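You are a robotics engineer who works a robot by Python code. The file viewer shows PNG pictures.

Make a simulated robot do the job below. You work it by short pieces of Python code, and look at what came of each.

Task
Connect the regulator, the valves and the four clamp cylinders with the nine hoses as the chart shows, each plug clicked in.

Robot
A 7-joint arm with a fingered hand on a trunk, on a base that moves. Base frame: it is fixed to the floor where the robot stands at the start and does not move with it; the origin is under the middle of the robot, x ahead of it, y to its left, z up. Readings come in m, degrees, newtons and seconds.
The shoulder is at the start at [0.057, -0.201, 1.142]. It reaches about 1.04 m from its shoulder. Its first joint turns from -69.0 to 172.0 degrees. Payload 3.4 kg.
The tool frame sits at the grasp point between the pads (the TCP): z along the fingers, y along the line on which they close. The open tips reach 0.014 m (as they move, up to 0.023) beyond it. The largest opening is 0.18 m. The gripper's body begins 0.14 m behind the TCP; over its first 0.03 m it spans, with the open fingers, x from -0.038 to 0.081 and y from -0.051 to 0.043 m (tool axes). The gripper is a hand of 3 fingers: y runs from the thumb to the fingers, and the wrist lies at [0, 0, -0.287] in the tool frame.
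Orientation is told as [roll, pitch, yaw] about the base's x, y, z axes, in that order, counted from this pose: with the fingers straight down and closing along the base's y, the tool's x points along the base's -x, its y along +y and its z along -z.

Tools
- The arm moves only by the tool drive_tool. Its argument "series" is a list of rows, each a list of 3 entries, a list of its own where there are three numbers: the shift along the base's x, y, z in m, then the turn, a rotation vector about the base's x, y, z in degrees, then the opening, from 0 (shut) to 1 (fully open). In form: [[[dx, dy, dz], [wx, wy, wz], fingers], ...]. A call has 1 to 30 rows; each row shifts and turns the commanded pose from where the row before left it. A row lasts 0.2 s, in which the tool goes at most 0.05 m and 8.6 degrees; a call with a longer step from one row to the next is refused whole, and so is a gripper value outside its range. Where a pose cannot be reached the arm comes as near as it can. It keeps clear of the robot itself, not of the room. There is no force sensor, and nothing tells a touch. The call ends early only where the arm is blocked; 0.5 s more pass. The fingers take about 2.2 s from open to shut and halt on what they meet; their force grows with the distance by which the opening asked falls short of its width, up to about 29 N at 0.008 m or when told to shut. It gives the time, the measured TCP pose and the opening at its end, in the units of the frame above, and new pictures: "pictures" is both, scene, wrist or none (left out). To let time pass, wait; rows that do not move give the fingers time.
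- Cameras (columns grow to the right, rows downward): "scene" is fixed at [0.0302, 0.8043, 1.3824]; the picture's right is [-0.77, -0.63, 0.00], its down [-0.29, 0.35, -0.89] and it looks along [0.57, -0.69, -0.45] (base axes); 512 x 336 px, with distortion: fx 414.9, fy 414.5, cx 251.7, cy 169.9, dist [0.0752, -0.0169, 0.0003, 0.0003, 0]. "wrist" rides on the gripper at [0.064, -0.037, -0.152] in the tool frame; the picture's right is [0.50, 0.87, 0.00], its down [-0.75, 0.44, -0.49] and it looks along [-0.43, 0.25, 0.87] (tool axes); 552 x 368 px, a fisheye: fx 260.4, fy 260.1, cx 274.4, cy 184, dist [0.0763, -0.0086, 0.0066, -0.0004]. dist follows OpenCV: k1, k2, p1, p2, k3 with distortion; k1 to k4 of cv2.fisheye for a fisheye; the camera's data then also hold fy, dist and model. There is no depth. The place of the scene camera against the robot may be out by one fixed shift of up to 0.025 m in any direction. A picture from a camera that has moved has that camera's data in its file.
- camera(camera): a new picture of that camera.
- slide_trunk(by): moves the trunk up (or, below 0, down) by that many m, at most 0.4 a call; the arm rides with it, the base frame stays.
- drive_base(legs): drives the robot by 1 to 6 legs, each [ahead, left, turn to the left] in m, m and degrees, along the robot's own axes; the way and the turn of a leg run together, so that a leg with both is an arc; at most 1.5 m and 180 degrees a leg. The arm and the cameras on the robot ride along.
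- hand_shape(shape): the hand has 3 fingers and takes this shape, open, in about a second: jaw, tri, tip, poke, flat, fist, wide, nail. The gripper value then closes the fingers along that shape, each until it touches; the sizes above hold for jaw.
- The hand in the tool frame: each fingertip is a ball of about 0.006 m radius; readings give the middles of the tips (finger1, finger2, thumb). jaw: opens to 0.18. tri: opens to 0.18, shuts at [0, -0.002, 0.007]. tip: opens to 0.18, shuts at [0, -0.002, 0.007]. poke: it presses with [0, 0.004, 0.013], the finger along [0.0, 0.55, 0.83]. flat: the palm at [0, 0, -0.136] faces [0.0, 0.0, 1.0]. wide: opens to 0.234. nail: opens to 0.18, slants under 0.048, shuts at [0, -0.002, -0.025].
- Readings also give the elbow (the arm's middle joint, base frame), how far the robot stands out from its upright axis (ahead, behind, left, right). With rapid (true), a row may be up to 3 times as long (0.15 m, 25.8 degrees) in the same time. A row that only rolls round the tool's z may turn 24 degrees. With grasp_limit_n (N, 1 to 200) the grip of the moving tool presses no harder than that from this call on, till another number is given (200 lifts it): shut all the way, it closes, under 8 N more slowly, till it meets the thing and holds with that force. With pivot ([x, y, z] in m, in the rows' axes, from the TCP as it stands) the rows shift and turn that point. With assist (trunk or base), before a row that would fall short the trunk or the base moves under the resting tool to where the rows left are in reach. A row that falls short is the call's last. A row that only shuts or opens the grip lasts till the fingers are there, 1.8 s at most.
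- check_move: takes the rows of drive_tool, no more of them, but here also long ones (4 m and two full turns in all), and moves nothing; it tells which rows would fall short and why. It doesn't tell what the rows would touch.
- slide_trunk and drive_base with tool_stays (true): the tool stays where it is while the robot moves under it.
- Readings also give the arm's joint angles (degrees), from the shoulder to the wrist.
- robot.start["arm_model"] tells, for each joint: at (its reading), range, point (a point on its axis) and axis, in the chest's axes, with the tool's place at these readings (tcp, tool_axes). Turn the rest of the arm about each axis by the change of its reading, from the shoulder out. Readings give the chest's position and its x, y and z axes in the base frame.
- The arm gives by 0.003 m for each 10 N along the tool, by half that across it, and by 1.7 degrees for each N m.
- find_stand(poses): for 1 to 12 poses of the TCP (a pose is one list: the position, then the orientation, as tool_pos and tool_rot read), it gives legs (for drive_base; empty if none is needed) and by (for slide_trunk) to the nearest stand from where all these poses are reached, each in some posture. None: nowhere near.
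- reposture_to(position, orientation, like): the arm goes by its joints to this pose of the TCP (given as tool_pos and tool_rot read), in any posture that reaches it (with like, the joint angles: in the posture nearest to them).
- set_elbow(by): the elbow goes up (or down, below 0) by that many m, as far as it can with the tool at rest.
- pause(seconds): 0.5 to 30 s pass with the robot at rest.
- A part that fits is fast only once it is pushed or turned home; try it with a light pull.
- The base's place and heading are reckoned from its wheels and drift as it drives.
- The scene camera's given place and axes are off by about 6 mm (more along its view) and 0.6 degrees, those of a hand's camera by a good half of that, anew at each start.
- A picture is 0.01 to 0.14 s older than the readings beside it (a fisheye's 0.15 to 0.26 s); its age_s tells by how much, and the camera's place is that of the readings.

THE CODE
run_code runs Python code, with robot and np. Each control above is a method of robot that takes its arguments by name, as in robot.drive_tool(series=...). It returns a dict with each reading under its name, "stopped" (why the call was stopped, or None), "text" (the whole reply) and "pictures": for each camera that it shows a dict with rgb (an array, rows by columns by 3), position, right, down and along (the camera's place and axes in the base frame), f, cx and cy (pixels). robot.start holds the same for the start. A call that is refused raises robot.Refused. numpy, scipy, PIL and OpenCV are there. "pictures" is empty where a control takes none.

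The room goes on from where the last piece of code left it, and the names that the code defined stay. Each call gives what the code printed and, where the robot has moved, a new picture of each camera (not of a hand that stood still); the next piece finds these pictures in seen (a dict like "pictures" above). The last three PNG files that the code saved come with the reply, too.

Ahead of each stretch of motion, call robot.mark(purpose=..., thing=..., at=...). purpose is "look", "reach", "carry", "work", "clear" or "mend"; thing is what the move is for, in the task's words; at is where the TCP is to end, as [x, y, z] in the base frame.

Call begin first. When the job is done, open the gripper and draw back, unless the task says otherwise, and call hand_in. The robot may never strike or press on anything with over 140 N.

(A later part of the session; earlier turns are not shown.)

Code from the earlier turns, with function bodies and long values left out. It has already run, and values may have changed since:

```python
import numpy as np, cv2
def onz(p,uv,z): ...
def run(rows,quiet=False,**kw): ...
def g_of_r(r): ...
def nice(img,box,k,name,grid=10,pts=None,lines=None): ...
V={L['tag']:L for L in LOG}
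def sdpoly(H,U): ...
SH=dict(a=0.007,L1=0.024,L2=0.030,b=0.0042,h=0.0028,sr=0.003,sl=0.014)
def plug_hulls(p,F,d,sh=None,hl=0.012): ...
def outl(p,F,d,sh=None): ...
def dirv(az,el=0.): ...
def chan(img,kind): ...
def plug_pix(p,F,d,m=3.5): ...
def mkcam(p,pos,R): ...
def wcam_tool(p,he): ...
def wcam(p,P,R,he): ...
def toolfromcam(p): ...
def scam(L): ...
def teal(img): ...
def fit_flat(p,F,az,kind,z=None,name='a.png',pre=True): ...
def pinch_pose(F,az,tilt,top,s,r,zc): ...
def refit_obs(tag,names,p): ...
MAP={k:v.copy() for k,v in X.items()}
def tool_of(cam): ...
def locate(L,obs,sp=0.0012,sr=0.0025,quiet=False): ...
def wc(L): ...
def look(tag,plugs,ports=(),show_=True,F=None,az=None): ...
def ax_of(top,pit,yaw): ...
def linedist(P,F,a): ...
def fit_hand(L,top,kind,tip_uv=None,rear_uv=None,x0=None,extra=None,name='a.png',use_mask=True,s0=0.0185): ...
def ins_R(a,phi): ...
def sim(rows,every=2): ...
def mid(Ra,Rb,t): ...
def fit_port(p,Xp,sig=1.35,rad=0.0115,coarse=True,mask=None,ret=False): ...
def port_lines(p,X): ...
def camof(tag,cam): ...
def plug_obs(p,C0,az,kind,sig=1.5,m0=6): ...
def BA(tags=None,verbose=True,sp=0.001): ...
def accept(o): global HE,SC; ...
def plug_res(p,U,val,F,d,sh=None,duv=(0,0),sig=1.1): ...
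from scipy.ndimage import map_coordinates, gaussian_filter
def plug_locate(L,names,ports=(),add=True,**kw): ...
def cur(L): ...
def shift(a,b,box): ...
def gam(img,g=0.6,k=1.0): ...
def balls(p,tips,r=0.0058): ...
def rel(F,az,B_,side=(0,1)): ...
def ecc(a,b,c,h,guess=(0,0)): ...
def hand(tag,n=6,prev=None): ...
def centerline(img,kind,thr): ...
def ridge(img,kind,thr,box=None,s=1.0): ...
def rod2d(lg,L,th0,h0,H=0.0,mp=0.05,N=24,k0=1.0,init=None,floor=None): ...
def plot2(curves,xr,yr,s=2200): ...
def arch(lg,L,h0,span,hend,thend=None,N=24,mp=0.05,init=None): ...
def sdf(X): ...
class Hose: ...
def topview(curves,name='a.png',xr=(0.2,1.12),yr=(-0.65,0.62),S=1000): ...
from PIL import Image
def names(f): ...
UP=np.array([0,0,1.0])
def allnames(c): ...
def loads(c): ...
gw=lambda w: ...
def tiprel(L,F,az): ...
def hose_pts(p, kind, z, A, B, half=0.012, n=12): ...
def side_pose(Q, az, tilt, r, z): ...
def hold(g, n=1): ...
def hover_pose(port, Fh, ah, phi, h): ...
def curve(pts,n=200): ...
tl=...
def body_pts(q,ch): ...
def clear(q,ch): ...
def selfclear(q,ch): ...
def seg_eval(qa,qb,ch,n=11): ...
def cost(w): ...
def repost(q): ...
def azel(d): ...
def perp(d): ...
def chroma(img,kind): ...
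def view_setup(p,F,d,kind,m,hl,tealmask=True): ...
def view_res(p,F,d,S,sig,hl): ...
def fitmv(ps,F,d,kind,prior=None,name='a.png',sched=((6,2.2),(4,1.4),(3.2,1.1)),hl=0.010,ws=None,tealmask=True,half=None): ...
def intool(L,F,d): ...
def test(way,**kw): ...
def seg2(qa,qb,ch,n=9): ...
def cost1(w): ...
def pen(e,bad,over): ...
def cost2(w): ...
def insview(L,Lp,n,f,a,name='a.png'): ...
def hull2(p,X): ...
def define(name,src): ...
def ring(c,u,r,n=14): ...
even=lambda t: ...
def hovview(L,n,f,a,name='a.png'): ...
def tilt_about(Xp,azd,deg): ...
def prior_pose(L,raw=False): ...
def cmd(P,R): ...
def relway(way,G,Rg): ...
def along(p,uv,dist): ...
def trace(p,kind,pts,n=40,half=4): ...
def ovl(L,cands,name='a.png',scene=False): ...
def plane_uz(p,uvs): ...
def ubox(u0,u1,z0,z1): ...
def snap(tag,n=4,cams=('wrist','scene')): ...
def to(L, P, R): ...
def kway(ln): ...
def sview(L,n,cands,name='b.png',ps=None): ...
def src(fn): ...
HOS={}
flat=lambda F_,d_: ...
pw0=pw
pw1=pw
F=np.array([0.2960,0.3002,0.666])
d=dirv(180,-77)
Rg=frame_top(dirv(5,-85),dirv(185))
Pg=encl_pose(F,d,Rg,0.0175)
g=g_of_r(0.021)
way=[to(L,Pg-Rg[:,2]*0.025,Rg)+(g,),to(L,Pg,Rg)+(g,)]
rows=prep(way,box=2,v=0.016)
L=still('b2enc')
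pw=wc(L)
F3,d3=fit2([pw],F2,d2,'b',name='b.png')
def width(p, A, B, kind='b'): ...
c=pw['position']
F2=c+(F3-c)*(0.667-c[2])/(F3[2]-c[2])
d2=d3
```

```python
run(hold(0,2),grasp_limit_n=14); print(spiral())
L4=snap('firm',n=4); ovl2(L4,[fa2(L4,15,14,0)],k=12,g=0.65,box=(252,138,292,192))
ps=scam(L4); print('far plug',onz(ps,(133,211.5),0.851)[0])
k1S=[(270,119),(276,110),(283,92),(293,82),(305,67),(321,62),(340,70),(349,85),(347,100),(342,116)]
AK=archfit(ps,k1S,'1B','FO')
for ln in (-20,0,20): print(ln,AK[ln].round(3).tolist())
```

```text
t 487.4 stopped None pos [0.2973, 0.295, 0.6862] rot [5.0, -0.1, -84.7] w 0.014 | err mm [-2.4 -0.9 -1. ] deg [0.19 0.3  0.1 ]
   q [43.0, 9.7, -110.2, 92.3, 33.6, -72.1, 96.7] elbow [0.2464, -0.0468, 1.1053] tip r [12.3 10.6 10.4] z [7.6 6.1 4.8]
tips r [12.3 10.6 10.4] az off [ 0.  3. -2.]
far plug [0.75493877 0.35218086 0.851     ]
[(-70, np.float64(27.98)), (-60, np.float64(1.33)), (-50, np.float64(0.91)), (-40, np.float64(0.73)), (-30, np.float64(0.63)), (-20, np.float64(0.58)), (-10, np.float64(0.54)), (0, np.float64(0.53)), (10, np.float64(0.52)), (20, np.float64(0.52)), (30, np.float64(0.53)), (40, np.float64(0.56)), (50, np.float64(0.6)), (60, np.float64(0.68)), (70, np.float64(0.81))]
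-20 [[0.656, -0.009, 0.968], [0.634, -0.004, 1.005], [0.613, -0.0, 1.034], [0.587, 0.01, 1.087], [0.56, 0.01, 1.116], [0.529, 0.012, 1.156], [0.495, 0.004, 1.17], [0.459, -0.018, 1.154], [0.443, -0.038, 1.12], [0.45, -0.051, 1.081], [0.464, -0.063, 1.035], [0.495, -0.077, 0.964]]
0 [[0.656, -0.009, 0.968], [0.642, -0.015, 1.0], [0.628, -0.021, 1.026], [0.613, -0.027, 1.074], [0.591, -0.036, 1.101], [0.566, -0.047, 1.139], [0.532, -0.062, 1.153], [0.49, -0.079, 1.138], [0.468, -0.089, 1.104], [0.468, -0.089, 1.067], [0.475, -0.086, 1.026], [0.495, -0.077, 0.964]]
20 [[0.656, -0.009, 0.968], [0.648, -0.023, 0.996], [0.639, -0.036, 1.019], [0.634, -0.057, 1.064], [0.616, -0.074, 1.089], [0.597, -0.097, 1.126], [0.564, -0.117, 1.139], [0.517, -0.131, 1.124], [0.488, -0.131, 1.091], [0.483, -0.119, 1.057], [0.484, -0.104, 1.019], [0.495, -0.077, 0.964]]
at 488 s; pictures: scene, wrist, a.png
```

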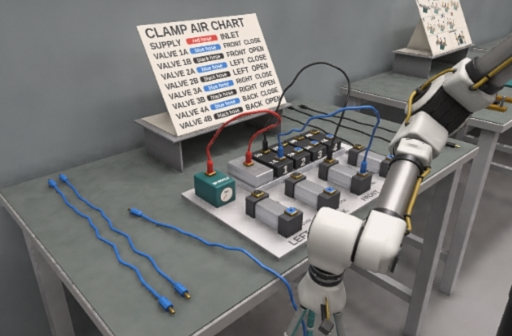

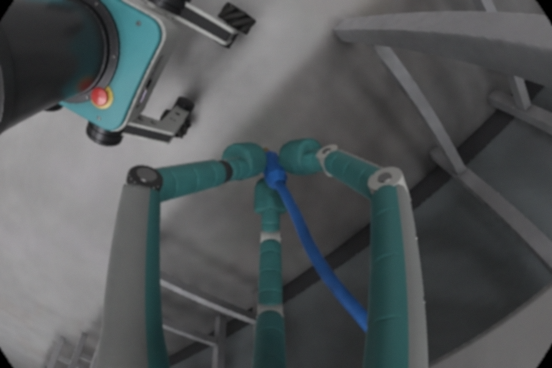

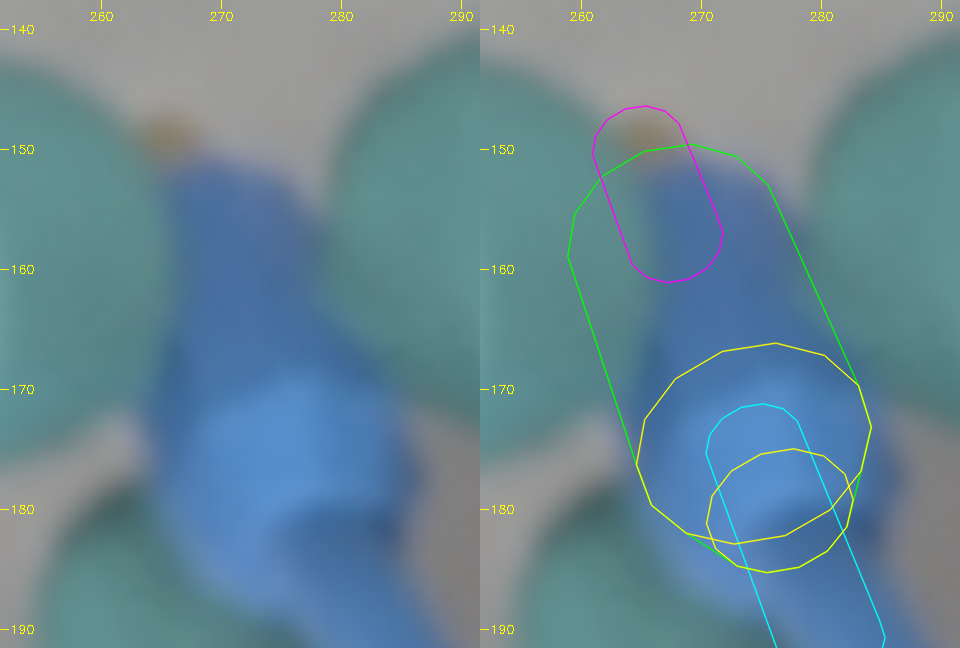

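```python
f,a=edgefit(L4,edges=[(275.5,153.5),(283.5,170),(285.5,177),(264,174),(266,182)],end=(278,183),tip=(264.8,146.8),x0=(13,14,0))
HOS.pop('B',None); HOS['K1']=np.vstack([MAP['1B']+UP*0.02,AK[20],MAP['FO']+UP*0.02]); HOS['K1b']=AK[0]
W1=[([0.29,0.305,0.80],thR(187,5,4)),([0.305,0.325,0.90],thR(190)),([0.41,0.345,1.09],thR(196)),([0.55,0.345,1.34],tl(insR(a,205),30,10))]
W2=[([0.39,0.33,1.36],tl(insR(a,265),40,8)),([0.35,0.30,1.27],tl(insR(a,318),40,5)),([0.345,0.12,1.22],insR(a,348)),([0.345,-0.08,1.20],insR(a,360))]
W3=[([0.385,-0.14,1.16],insR(a,364)),([0.46,-0.18,1.09],insR(a,368))]
way=[cmd(np.array(P,float),R)+(0,) for P,R in W1+W2+W3]; rows=prep(way,box=4,v=0.045); testrows(rows,3)
```

```text
s 12.3 pitch 15.0 yaw 2.2 off [0.2 0.2] f [ 1.7 -2.4 18.2] res [ 0.4  0.3  0.3  0.1 -0.2 -0.7  0.1  0.6  0.2  1.1 -0.6  0.4 -0.3  0.3]
47 every row is in reach
fingertips at the last pose, as now bent (base frame): [[0.451, -0.198, 1.083], [0.45, -0.179, 1.084], [0.466, -0.186, 1.08]]
hose  [349 348 344 334 314 292 272 251 228 205 188 180 181 182 191 205 226 250 270 284 293 299 307 316 326 331 331 326 317 308 299 288 275 261 229 190 154 123 101  95 101 100
  83  67  43  31  31  32]
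solid [ 34  33  30  26  27  34  46  63  90 125 161 188 220 255 290 326 359 388 412 429 440 447 450 451 453 451 445 435 421 407 393 379 363 347 334 322 313 304 298 294 283 270
 254 229 205 187 176 173]
body  [279 277 271 263 256 255 251 240 227 219 216 221 232 249 270 293 318 343 363 378 387 393 400 407 415 418 416 405 387 371 355 339 320 299 277 259 241 220 205 198 184 168
 149 126 108  89  79  76]
3 [0.29 0.3  0.74] [  46.   11. -108.  100.   36.  -78.   97.] e 0.0 0.0 dq 5 clear 0.002
6 [0.3  0.31 0.86] [  55.   11. -100.  114.   50.  -90.   97.] e 0.0 0.0 dq 6 clear 0.025
9 [0.35 0.33 0.98] [ 65.   8. -88. 114.  66. -98.  91.] e 0.0 0.0 dq 5 clear 0.107
12 [0.41 0.34 1.1 ] [  75.    6.  -78.  109.   76. -104.   83.] e 0.0 0.0 dq 3 clear 0.200
15 [0.48 0.34 1.21] [  85.    6.  -72.  106.   77. -106.   75.] e 0.0 0.0 dq 3 clear 0.307
18 [0.53 0.34 1.32] [  92.    7.  -67.  103.   75. -104.   64.] e 0.0 0.0 dq 4 clear 0.394
21 [0.49 0.33 1.35] [  93.   11.  -63.  111.   81. -103.   48.] e 0.0 0.0 dq 6 clear 0.430
24 [0.42 0.33 1.35] [  92.   14.  -57.  118.   90. -103.   30.] e 0.0 0.0 dq 6 clear 0.435
27 [0.38 0.32 1.34] [  88.   15.  -54.  122.   97. -103.    8.] e 0.0 0.0 dq 8 clear 0.418
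30 [0.36 0.3  1.3 ] [  83.   16.  -54.  122.  100. -105.  -16.] e 0.0 0.0 dq 8 clear 0.376
33 [0.35 0.24 1.26] [  78.   21.  -52.  124.  106. -110.  -42.] e 0.0 0.0 dq 9 clear 0.331
36 [0.34 0.12 1.22] [  74.   36.  -50.  127.  113. -115.  -69.] e 0.1 0.0 dq 9 clear 0.297
39 [ 0.34 -0.01  1.21] [  74.   55.  -52.  129.  115. -115.  -96.] e 0.1 0.0 dq 9 clear 0.277
42 [ 0.38 -0.12  1.17] [  71.   65.  -57.  121.  106. -115. -123.] e 0.1 0.0 dq 9 clear 0.238
45 [ 0.44 -0.18  1.1 ] [  67.   61.  -61.  106.   93. -112. -143.] e 0.1 0.0 dq 5 clear 0.170
47 [ 0.46 -0.19  1.09] [  67.   59.  -62.  102.   90. -111. -146.] e 0.0 0.0 dq 1 clear 0.156
at 488 s; pictures: scene, wrist
```

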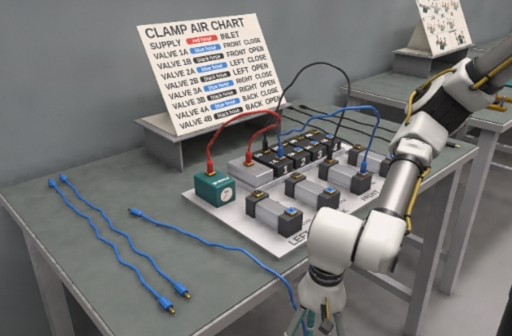

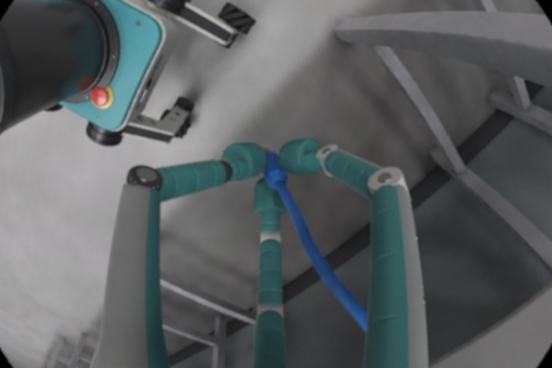

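```python
W3=[([0.385,-0.14,1.16],insR(a,364)),([0.44,-0.185,1.085],insR(a,368))]
if carry([W1,W2+W3],"second blue hose to port 2A",box=4,v=0.047,w=8.5):
    L=snap('pre2A',n=2); aloc(L); print(spiral()); ovl2(L,[(f,a)],name='b.png',k=12,g=0.65,box=(252,138,292,192))
```

```text
t 492.7 stopped None pos [0.5472, 0.3389, 1.3378] rot [24.8, -1.2, -66.0] w 0.0135 | err mm [-1.3 -0.9 -1. ] deg [-0.08  0.13 -0.21]
   q [98.9, 9.0, -72.2, 101.5, 78.6, -98.7, 65.9] elbow [0.3705, -0.0407, 1.4664] tip r [12.3 10.   9. ] z [7.6 6.8 5.7]
20 tips r [12.3 10.   9. ] az off [ 0. -1.  4.]
t 499.4 stopped None pos [0.4382, -0.1919, 1.0828] rot [14.7, -2.1, 97.3] w 0.012 | err mm [-1.1 -1.5 -1. ] deg [-0.04 -0.31 -0.21]
   q [78.2, 65.4, -77.8, 107.6, 95.6, -103.8, -144.9] elbow [0.1758, -0.3455, 1.3585] tip r [11.6 10.   9. ] z [5.7 7.6 5.7]
30 tips r [11.6 10.   9. ] az off [ 6. -7.  4.]
located [ 0.4381 -0.1847  1.0837] vs prior [-0.7  1.4  0.2] {'BC': 0.4, 'BO': 0.5, 'RC': 0.6, 'RO': 0.7, '2A': 0.6, '2B': 0.8, '3A': 0.5, '3B': 1.1, '4A': 0.3}
tips r [11.6 10.   9. ] az off [ 6. -7.  4.]
at 500 s; pictures: scene, wrist, b.png
```

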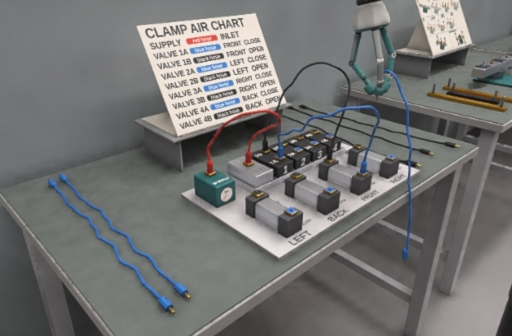

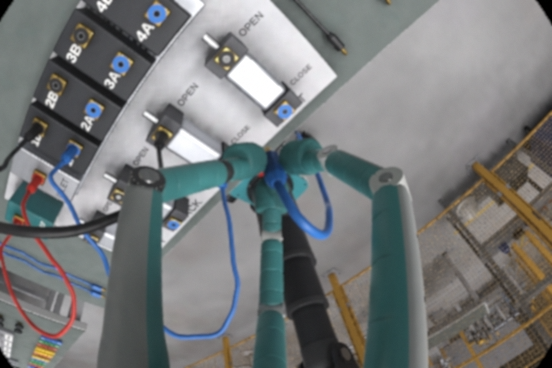

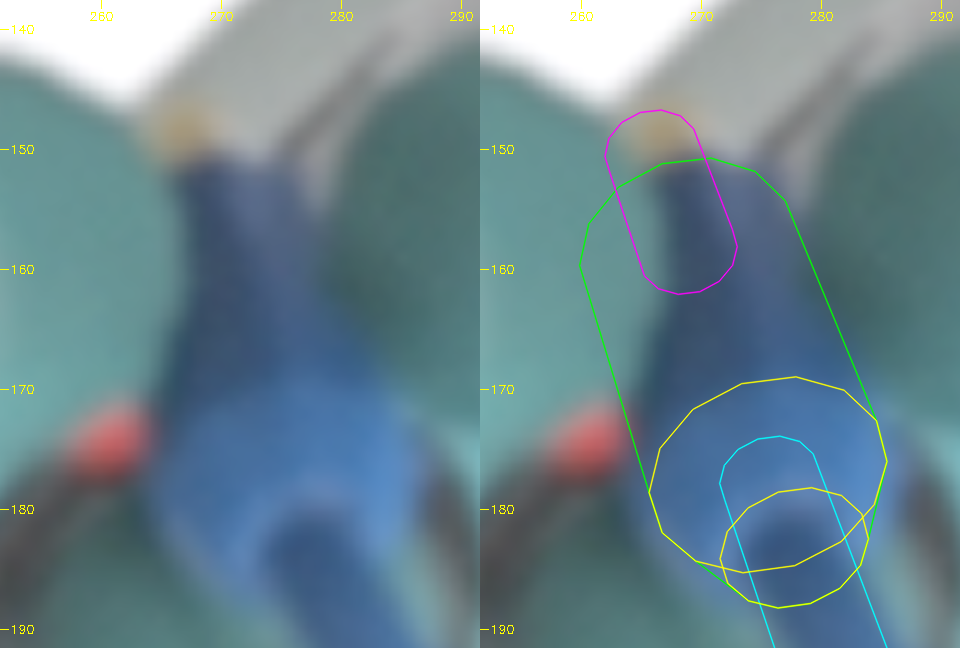

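```python
pw=wc(L); ps=scam(L)
nice(gam(ps['rgb'],0.75,1.1),(250,50,440,270),5,'a.png',20)
nice(gam(pw['rgb'],0.75,1.1),(0,90,350,368),4,'b.png',20)
MK=match3(pw,[(20,148),(5,164),(3,228),(30,231),(60,232),(90,226),(116,216),(161,163)],ps,[(264,135)]+k1S+[(335,135),(330,145)]); print(MK.round(3))
```

```text
[[ 0.652 -0.007  0.959  0.07 ]
 [ 0.639 -0.031  1.017  0.049]
 [ 0.607 -0.016  1.074  0.041]
 [ 0.599  0.042  1.027  0.049]
 [ 0.541 -0.124  1.131  0.151]
 [ 0.527 -0.131  1.126  0.086]
 [ 0.516 -0.136  1.118  0.095]
 [ 0.487 -0.084  0.974  0.043]]
at 500 s; pictures: a.png, b.png
```

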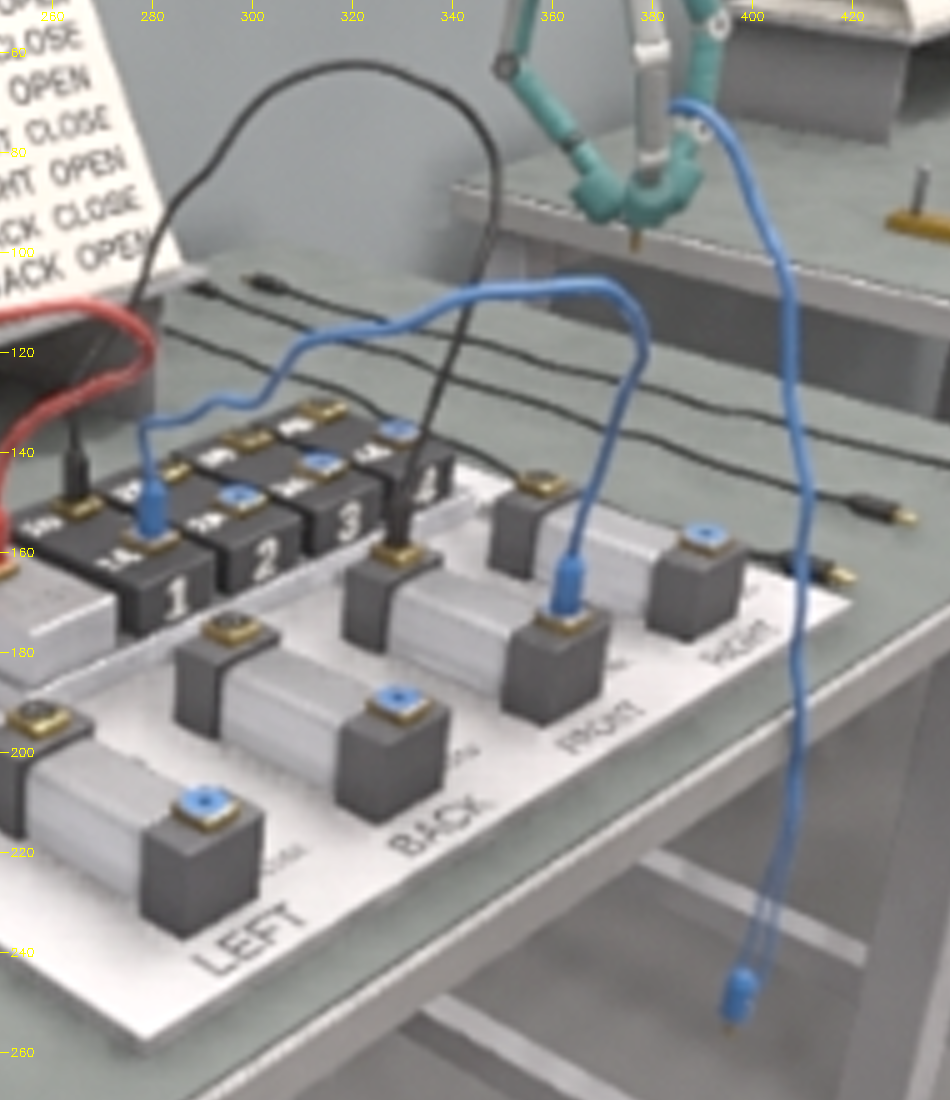

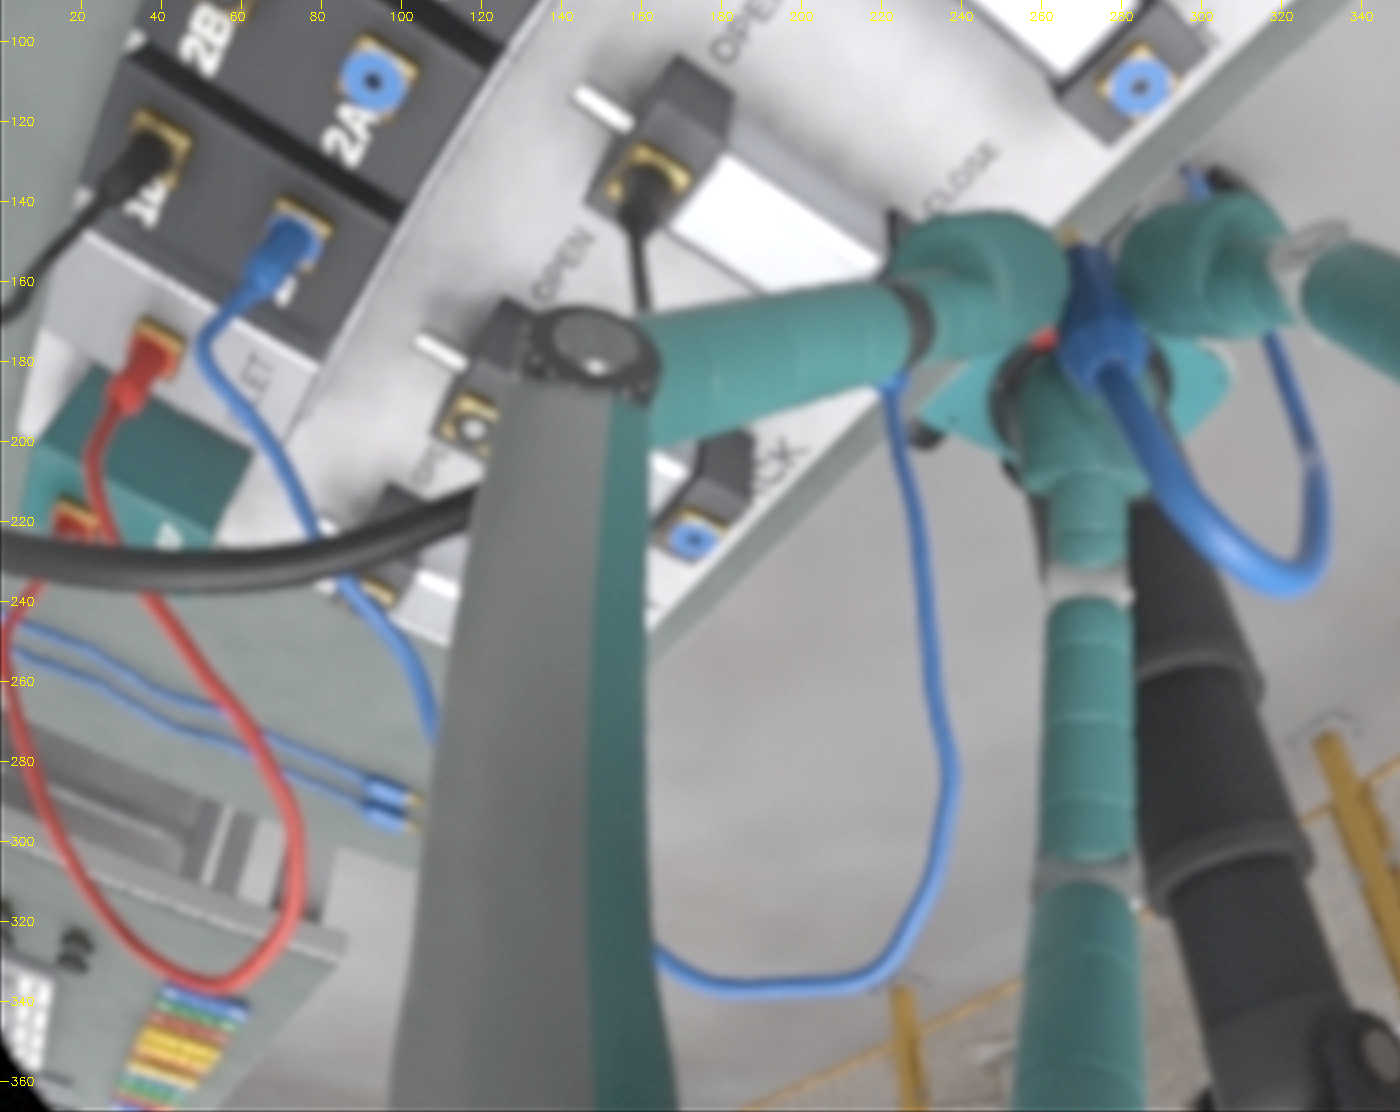

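```python
HOS.pop('K1b',None)
W=[([0.53,-0.205,1.025],insR(a,370)),([0.582,-0.175,0.992],insR(a,371)),([0.592,-0.11,0.977],insR(a,372)),hov('2A',f,a,372)]
way=[cmd(np.array(P,float),R)+(0,) for P,R in W]; rows=prep(way,box=3,v=0.028); testrows(rows,4)
if carry([W],"second blue hose to port 2A",box=3,v=0.028):
    L=still('hov2A',n=4); aloc(L); print(spiral()); hovview(L,'2A',f,a); ovl2(L,[(f,a)],name='b.png',k=12,g=0.65,box=(252,138,292,192))
```

```text
14 every row is in reach
fingertips at the last pose, as now bent (base frame): [[0.581, -0.087, 0.966], [0.578, -0.069, 0.965], [0.594, -0.074, 0.962]]
hose  [39 38 39 34 24 17 20 26 23 14 -2  0 16  8  5]
solid [168 165 158 146 132 116 100  87  76  68  61  56  53  51  51]
body  [ 78  75  67  57  48  41  34  28  21  10  -7 -19 -22 -20 -18]
4 [ 0.49 -0.2   1.05] [  77.   57.  -80.   93.   91. -102. -153.] e 0.1 0.0 dq 6 clear 0.115
8 [ 0.57 -0.18  1.  ] [  76.   42.  -82.   70.   87.  -98. -163.] e 0.1 0.0 dq 5 clear 0.059
12 [ 0.59 -0.09  0.97] [  75.   33.  -83.   67.   86.  -97. -158.] e 0.0 0.0 dq 2 clear 0.036
14 [ 0.59 -0.07  0.97] [  74.   32.  -83.   68.   86.  -97. -156.] e 0.0 0.0 dq 0 clear 0.034
t 506.4 stopped None pos [0.5864, -0.075, 0.9709] rot [14.9, -2.3, 101.3] w 0.0115 | err mm [-3.  -1.1  0.1] deg [ 0.14 -0.07 -0.21]
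   q [73.3, 33.5, -81.2, 70.6, 85.0, -97.4, -155.1] elbow [0.3171, -0.1958, 1.2995] tip r [13.5  9.9  9. ] z [7.1 6.3 5.7]
14 tips r [13.5  9.9  9. ] az off [ 8. -2.  4.]
still moving
located [ 0.5873 -0.0686  0.9714] vs prior [-1.2  0.9 -0. ] {'BC': 0.2, 'BO': 0.4, 'RC': 0.2, 'RO': 0.5, '2A': 0.1, '3A': 0.2, '4A': 0.2}
tips r [13.5  9.9  9. ] az off [ 8. -2.  4.]
at 509 s; pictures: scene, wrist, a.png, b.png
```

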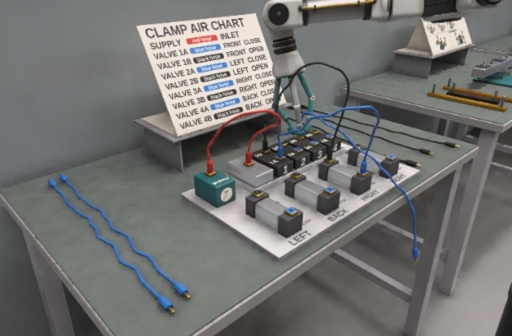

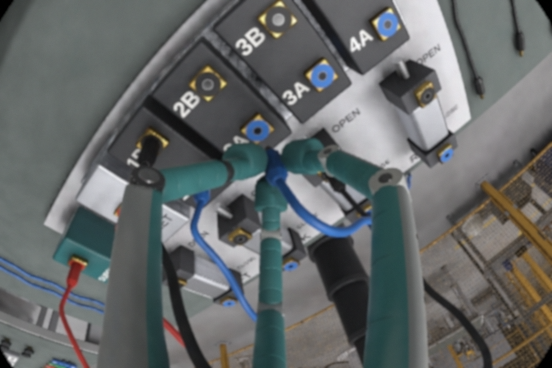

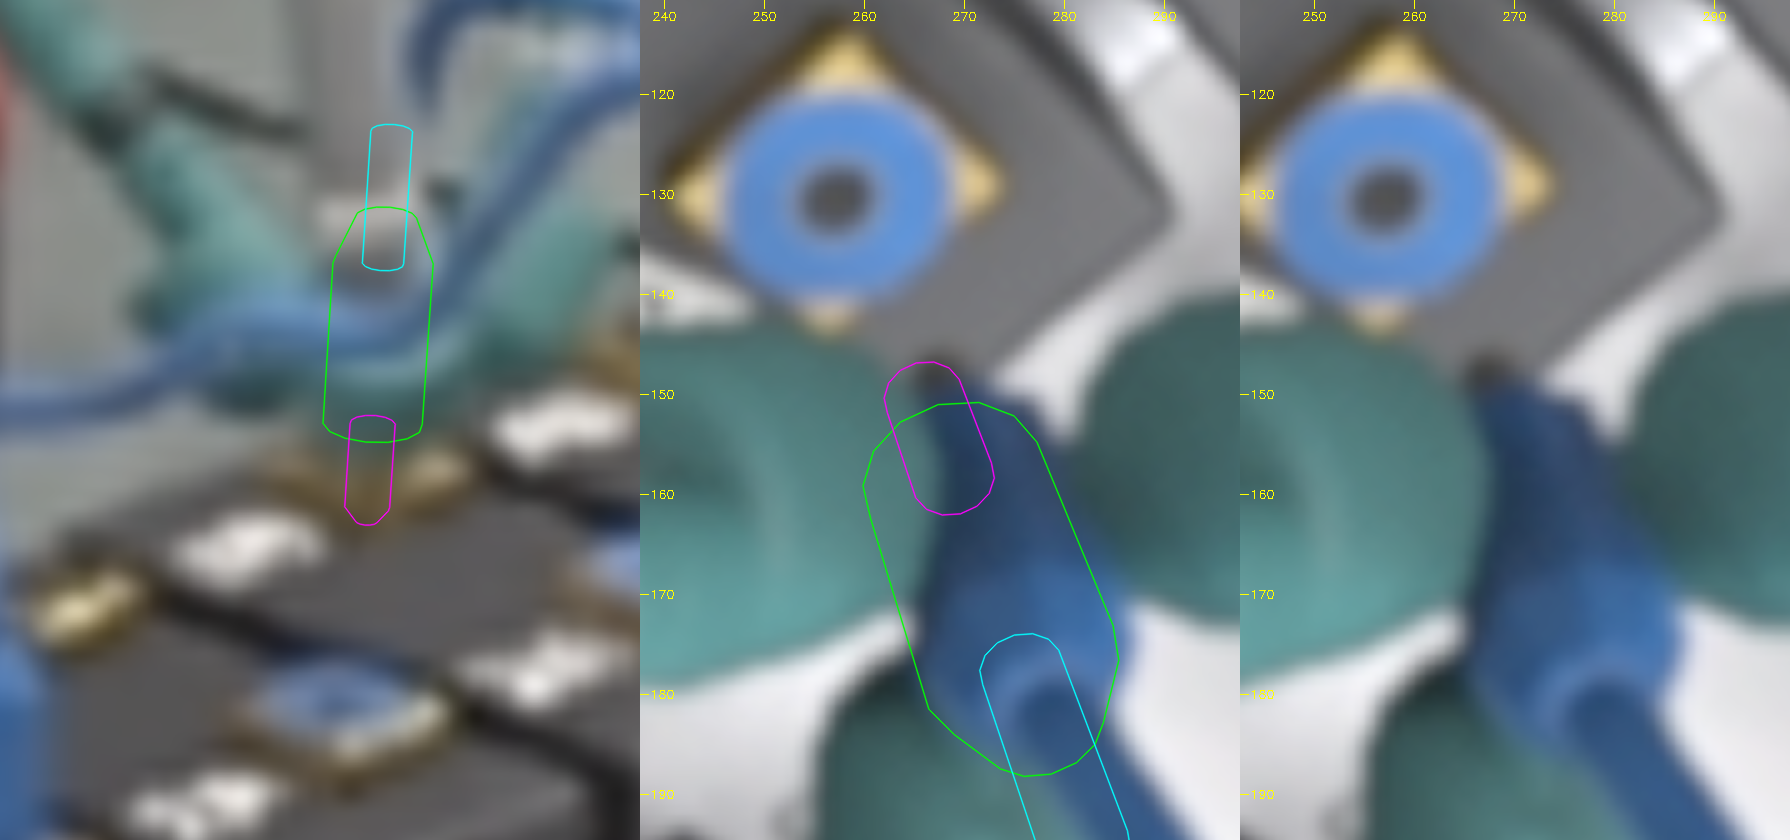

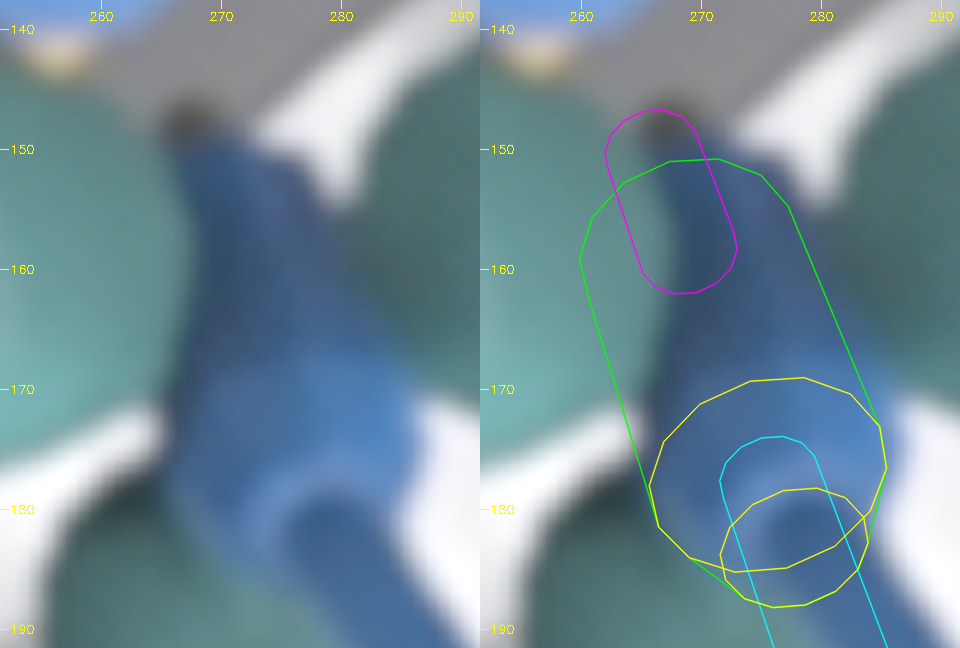

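```python
f1,a1=edgefit(L,edges=[(276.8,151.8),(286,174),(265.6,177),(267.3,182),(284.7,180)],end=(278.4,181.5),tip=(266.3,145.9),x0=(13.5,14,1))
X=port_seen(L,'2A'); print(X-MAP['2A']); Pt,Rt=cur(L); print(Pt+Rt@(f1+a1*SH['sl'])-X,azel(Rt@a1))
ovl2(L,[(f1,a1)],name='c.png',k=12,g=0.65,box=(252,138,292,192))
enter(L,'2A',f1,a1,X,"blue hose plug into port 2A")
```

```text
s 13.5 pitch 13.8 yaw 2.6 off [-0.2 -0.4] f [ 2.4 -1.7 19.5] res [-0.4 -0.7  0.2 -0.  -0.   0.1  0.4  0.8  1.7  0.1 -0.6  0.7 -0.   0.2]
[-0.00001228  0.00005619  0.        ]
[-0.00399545 -0.00072138  0.02628095] (np.float64(-158.84532126164243), np.float64(-88.91133498555418))
t 510.4 stopped None pos [0.5909, -0.0732, 0.9478] rot [13.8, -2.4, 101.5] w 0.011 | err mm [-1.9  0.3 -1.8] deg [ 0.06 -0.11 -0.05]
   q [72.0, 33.0, -82.5, 69.1, 84.3, -94.0, -156.1] elbow [0.3142, -0.1939, 1.2927] tip r [13.5  8.   9. ] z [7.1 6.  5.7]
located [ 0.5932 -0.0676  0.949 ] vs prior [ 0.4  0.8 -0. ] {'RC': 0.4, 'RO': 0.5, '2B': 0.5, '3A': 1.1, '3B': 1.3, '4A': 0.7}
above: tip rel port [2.6 0.4 3.9] lean 0.2
t 514.6 stopped None pos [0.5884, -0.074, 0.9396] rot [13.5, -2.5, 101.5] w 0.0114 | err mm [-1.8 -0.1  1.9] deg [ 0.22 -0.39 -0.06]
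   q [71.2, 33.0, -82.5, 69.0, 83.8, -93.1, -156.3] elbow [0.3162, -0.1931, 1.2921] tip r [14.   7.4  7.4] z [6.7 6.5 5.8]
tips r [14.   7.4  7.4] az off [11. 14.  2.] | err change [ 0.1 -0.4  3.7]
located [ 0.5918 -0.0679  0.9402] vs prior [1.6 0.7 0.9] {'RO': 0.3, '2B': 0.5, '3A': 1.1, '3B': 1.4, '4A': 0.6}
tip rel port [ 1.3  0.2 -4.9]
at 515 s; pictures: scene, wrist, c.png, a.png, b.png
```

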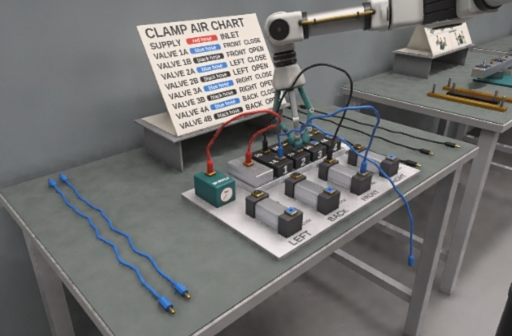

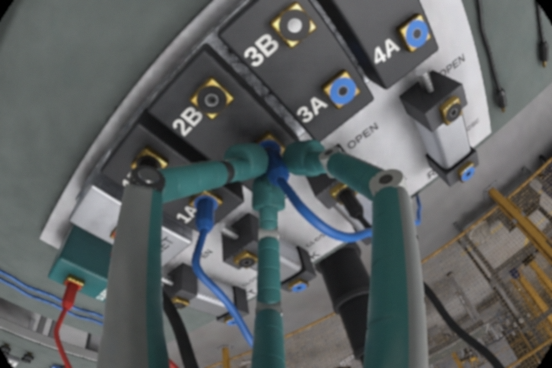

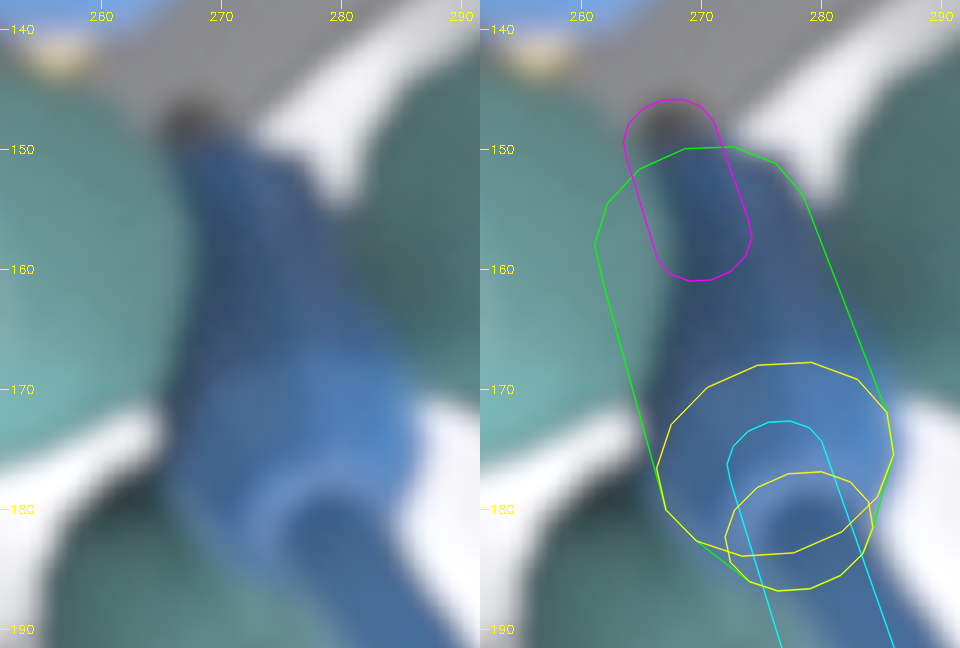

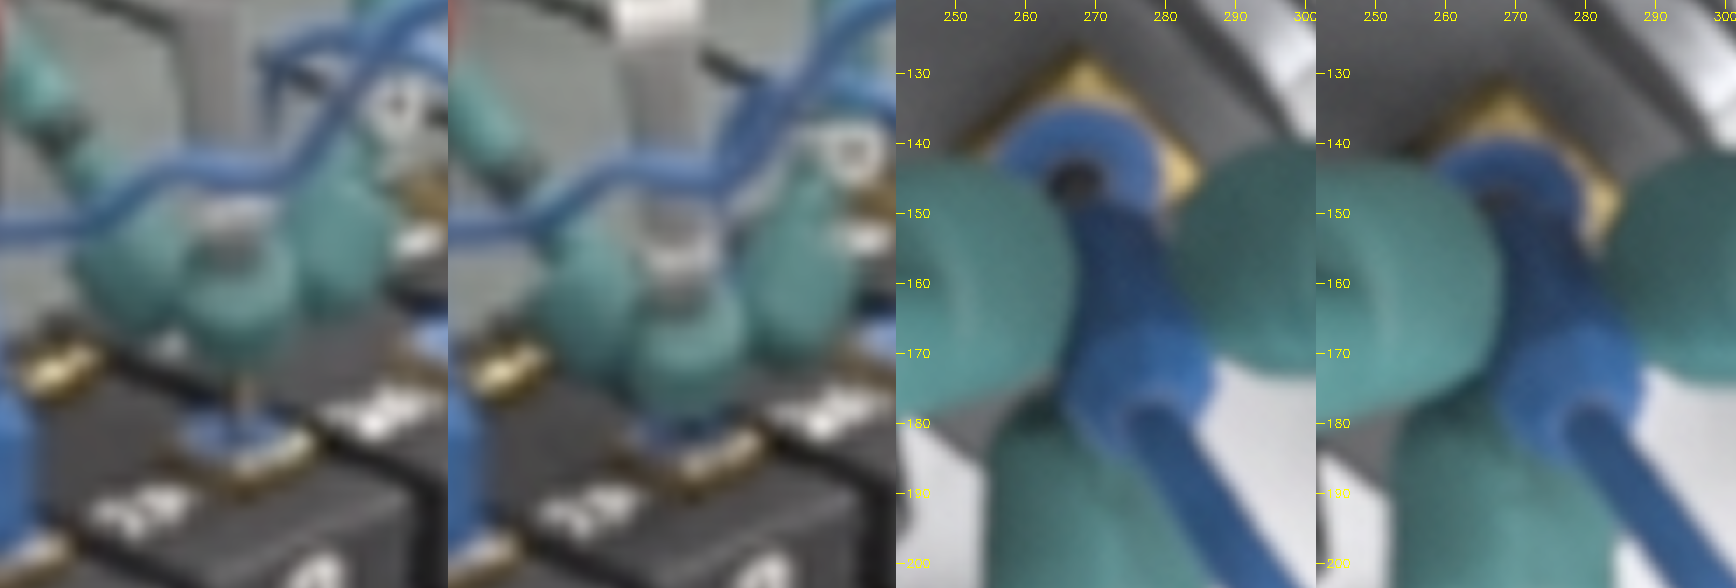

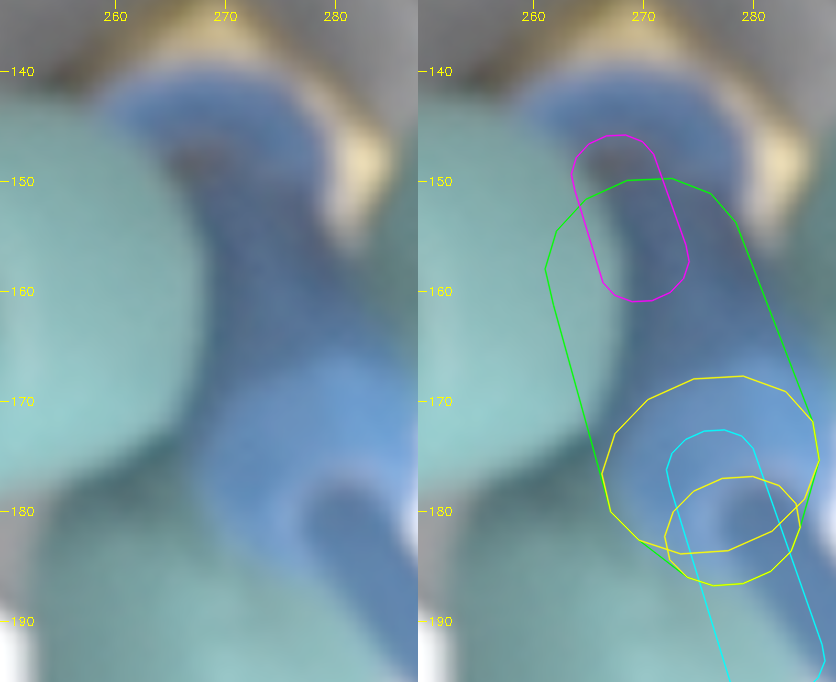

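```python
press2(extra=0.009,pull=0.004,lim=15,wig=0)
```

```text
t 516.4 stopped None pos [0.5907, -0.0742, 0.9287] rot [13.4, -2.5, 101.5] w 0.014 | err mm [ 0.5 -0.3  6. ] deg [ 0.24 -0.48 -0.07]
   q [70.4, 32.3, -82.6, 67.5, 83.2, -92.2, -157.2] elbow [0.3167, -0.1903, 1.2823] tip r [14.6  8.4  7.6] z [6.9 5.3 4.6]
pressed by [ 2.4 -0.6  7.8] z 0.9303
tips r [14.6  8.4  7.6] az off [15. 15.  5.] | pressed by [ 2.4 -0.6  7.8] z 0.9303
t 517.8 stopped None pos [0.5882, -0.074, 0.9296] rot [13.7, -2.6, 101.5] w 0.013 | err mm [-2.  -0.1 -5.9] deg [ 0.28 -0.17 -0.05]
   q [70.5, 33.0, -82.3, 69.0, 83.4, -92.6, -156.3] elbow [0.3099, -0.1933, 1.2849] tip r [12.9  8.5  9. ] z [7.7 6.5 4.1]
tips r [12.9  8.5  9. ] az off [ 9. 25. -3.] | pulled by [-0.1 -0.4 -4.1] hand rose 0.9 of 12.8 z 0.9319 tip rel port [  0.7   0.3 -13.2]
at 518 s; pictures: scene, wrist, a.png, b.png
```

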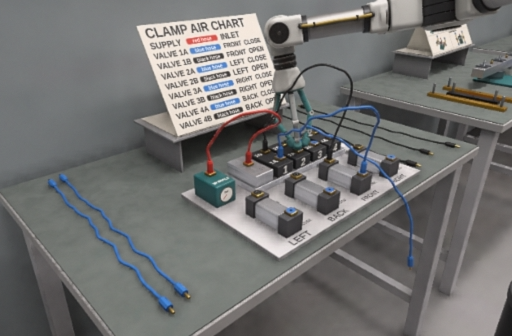

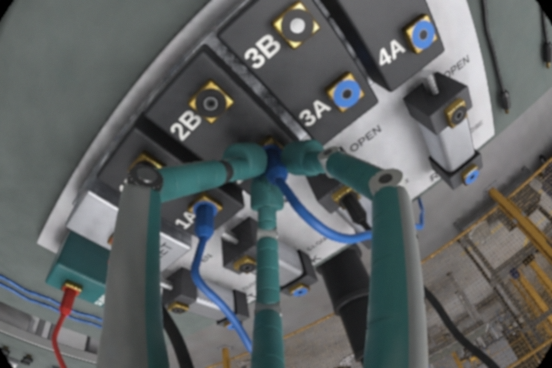

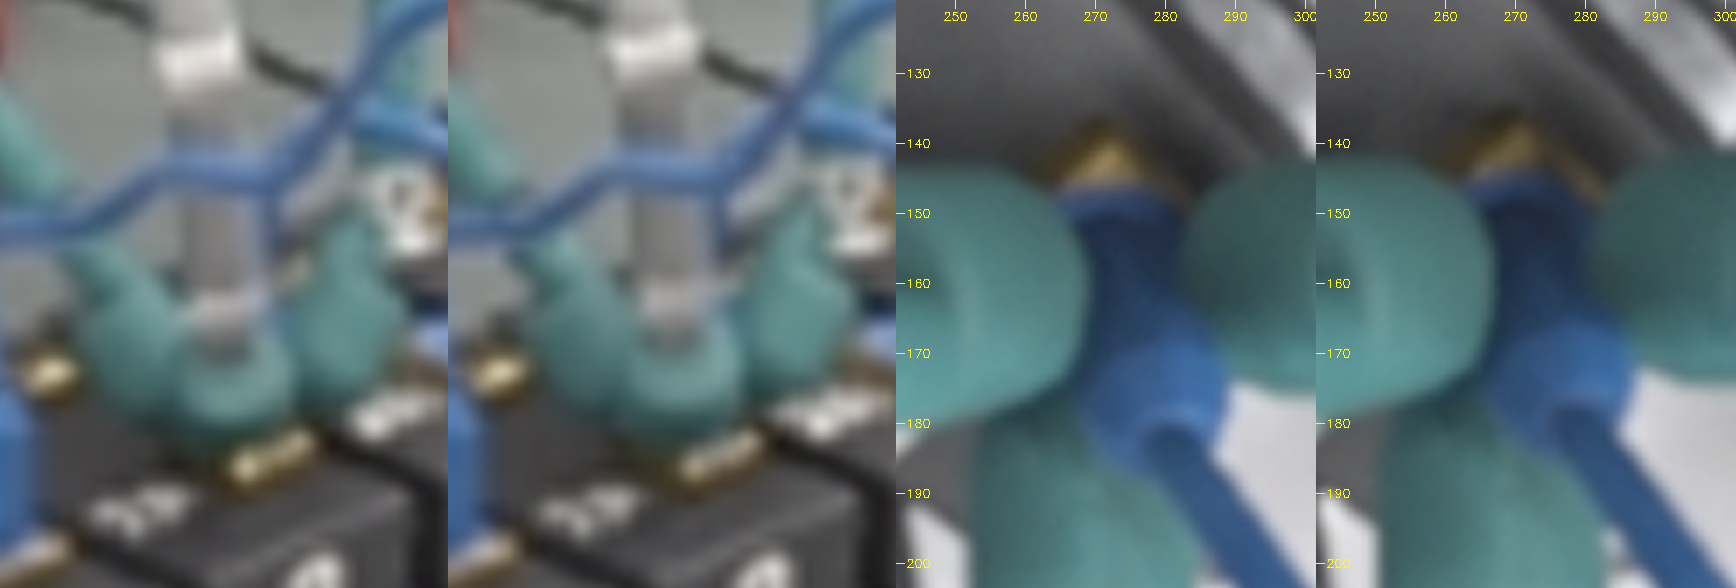

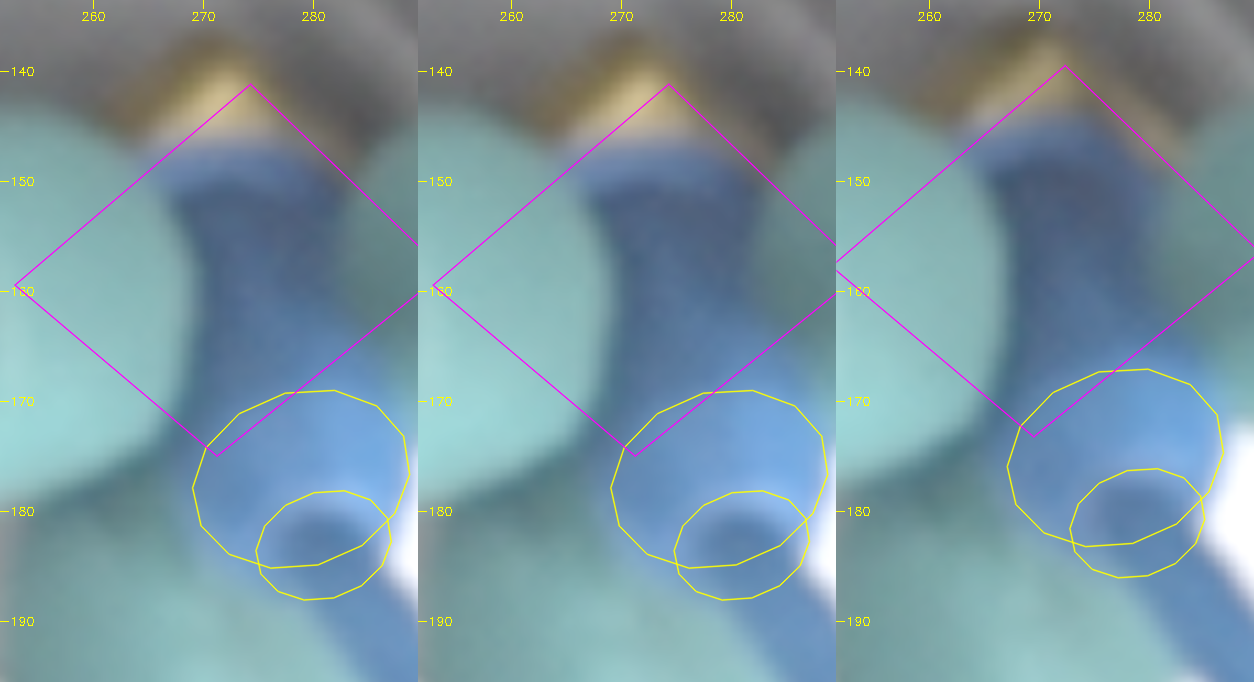

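```python
LL=INS['LL']; pw=wc(LL); ps=scam(LL)
a_=nice(gam(ps['rgb'],0.75,1.1),(280,100,440,275),5,None,20); b_=nice(gam(pw['rgb'],0.75,1.1),(330,140,470,265),7,None,20)
Image.fromarray(np.hstack([a_,b_])).save('a.png')
```

```text
at 518 s; pictures: a.png
```

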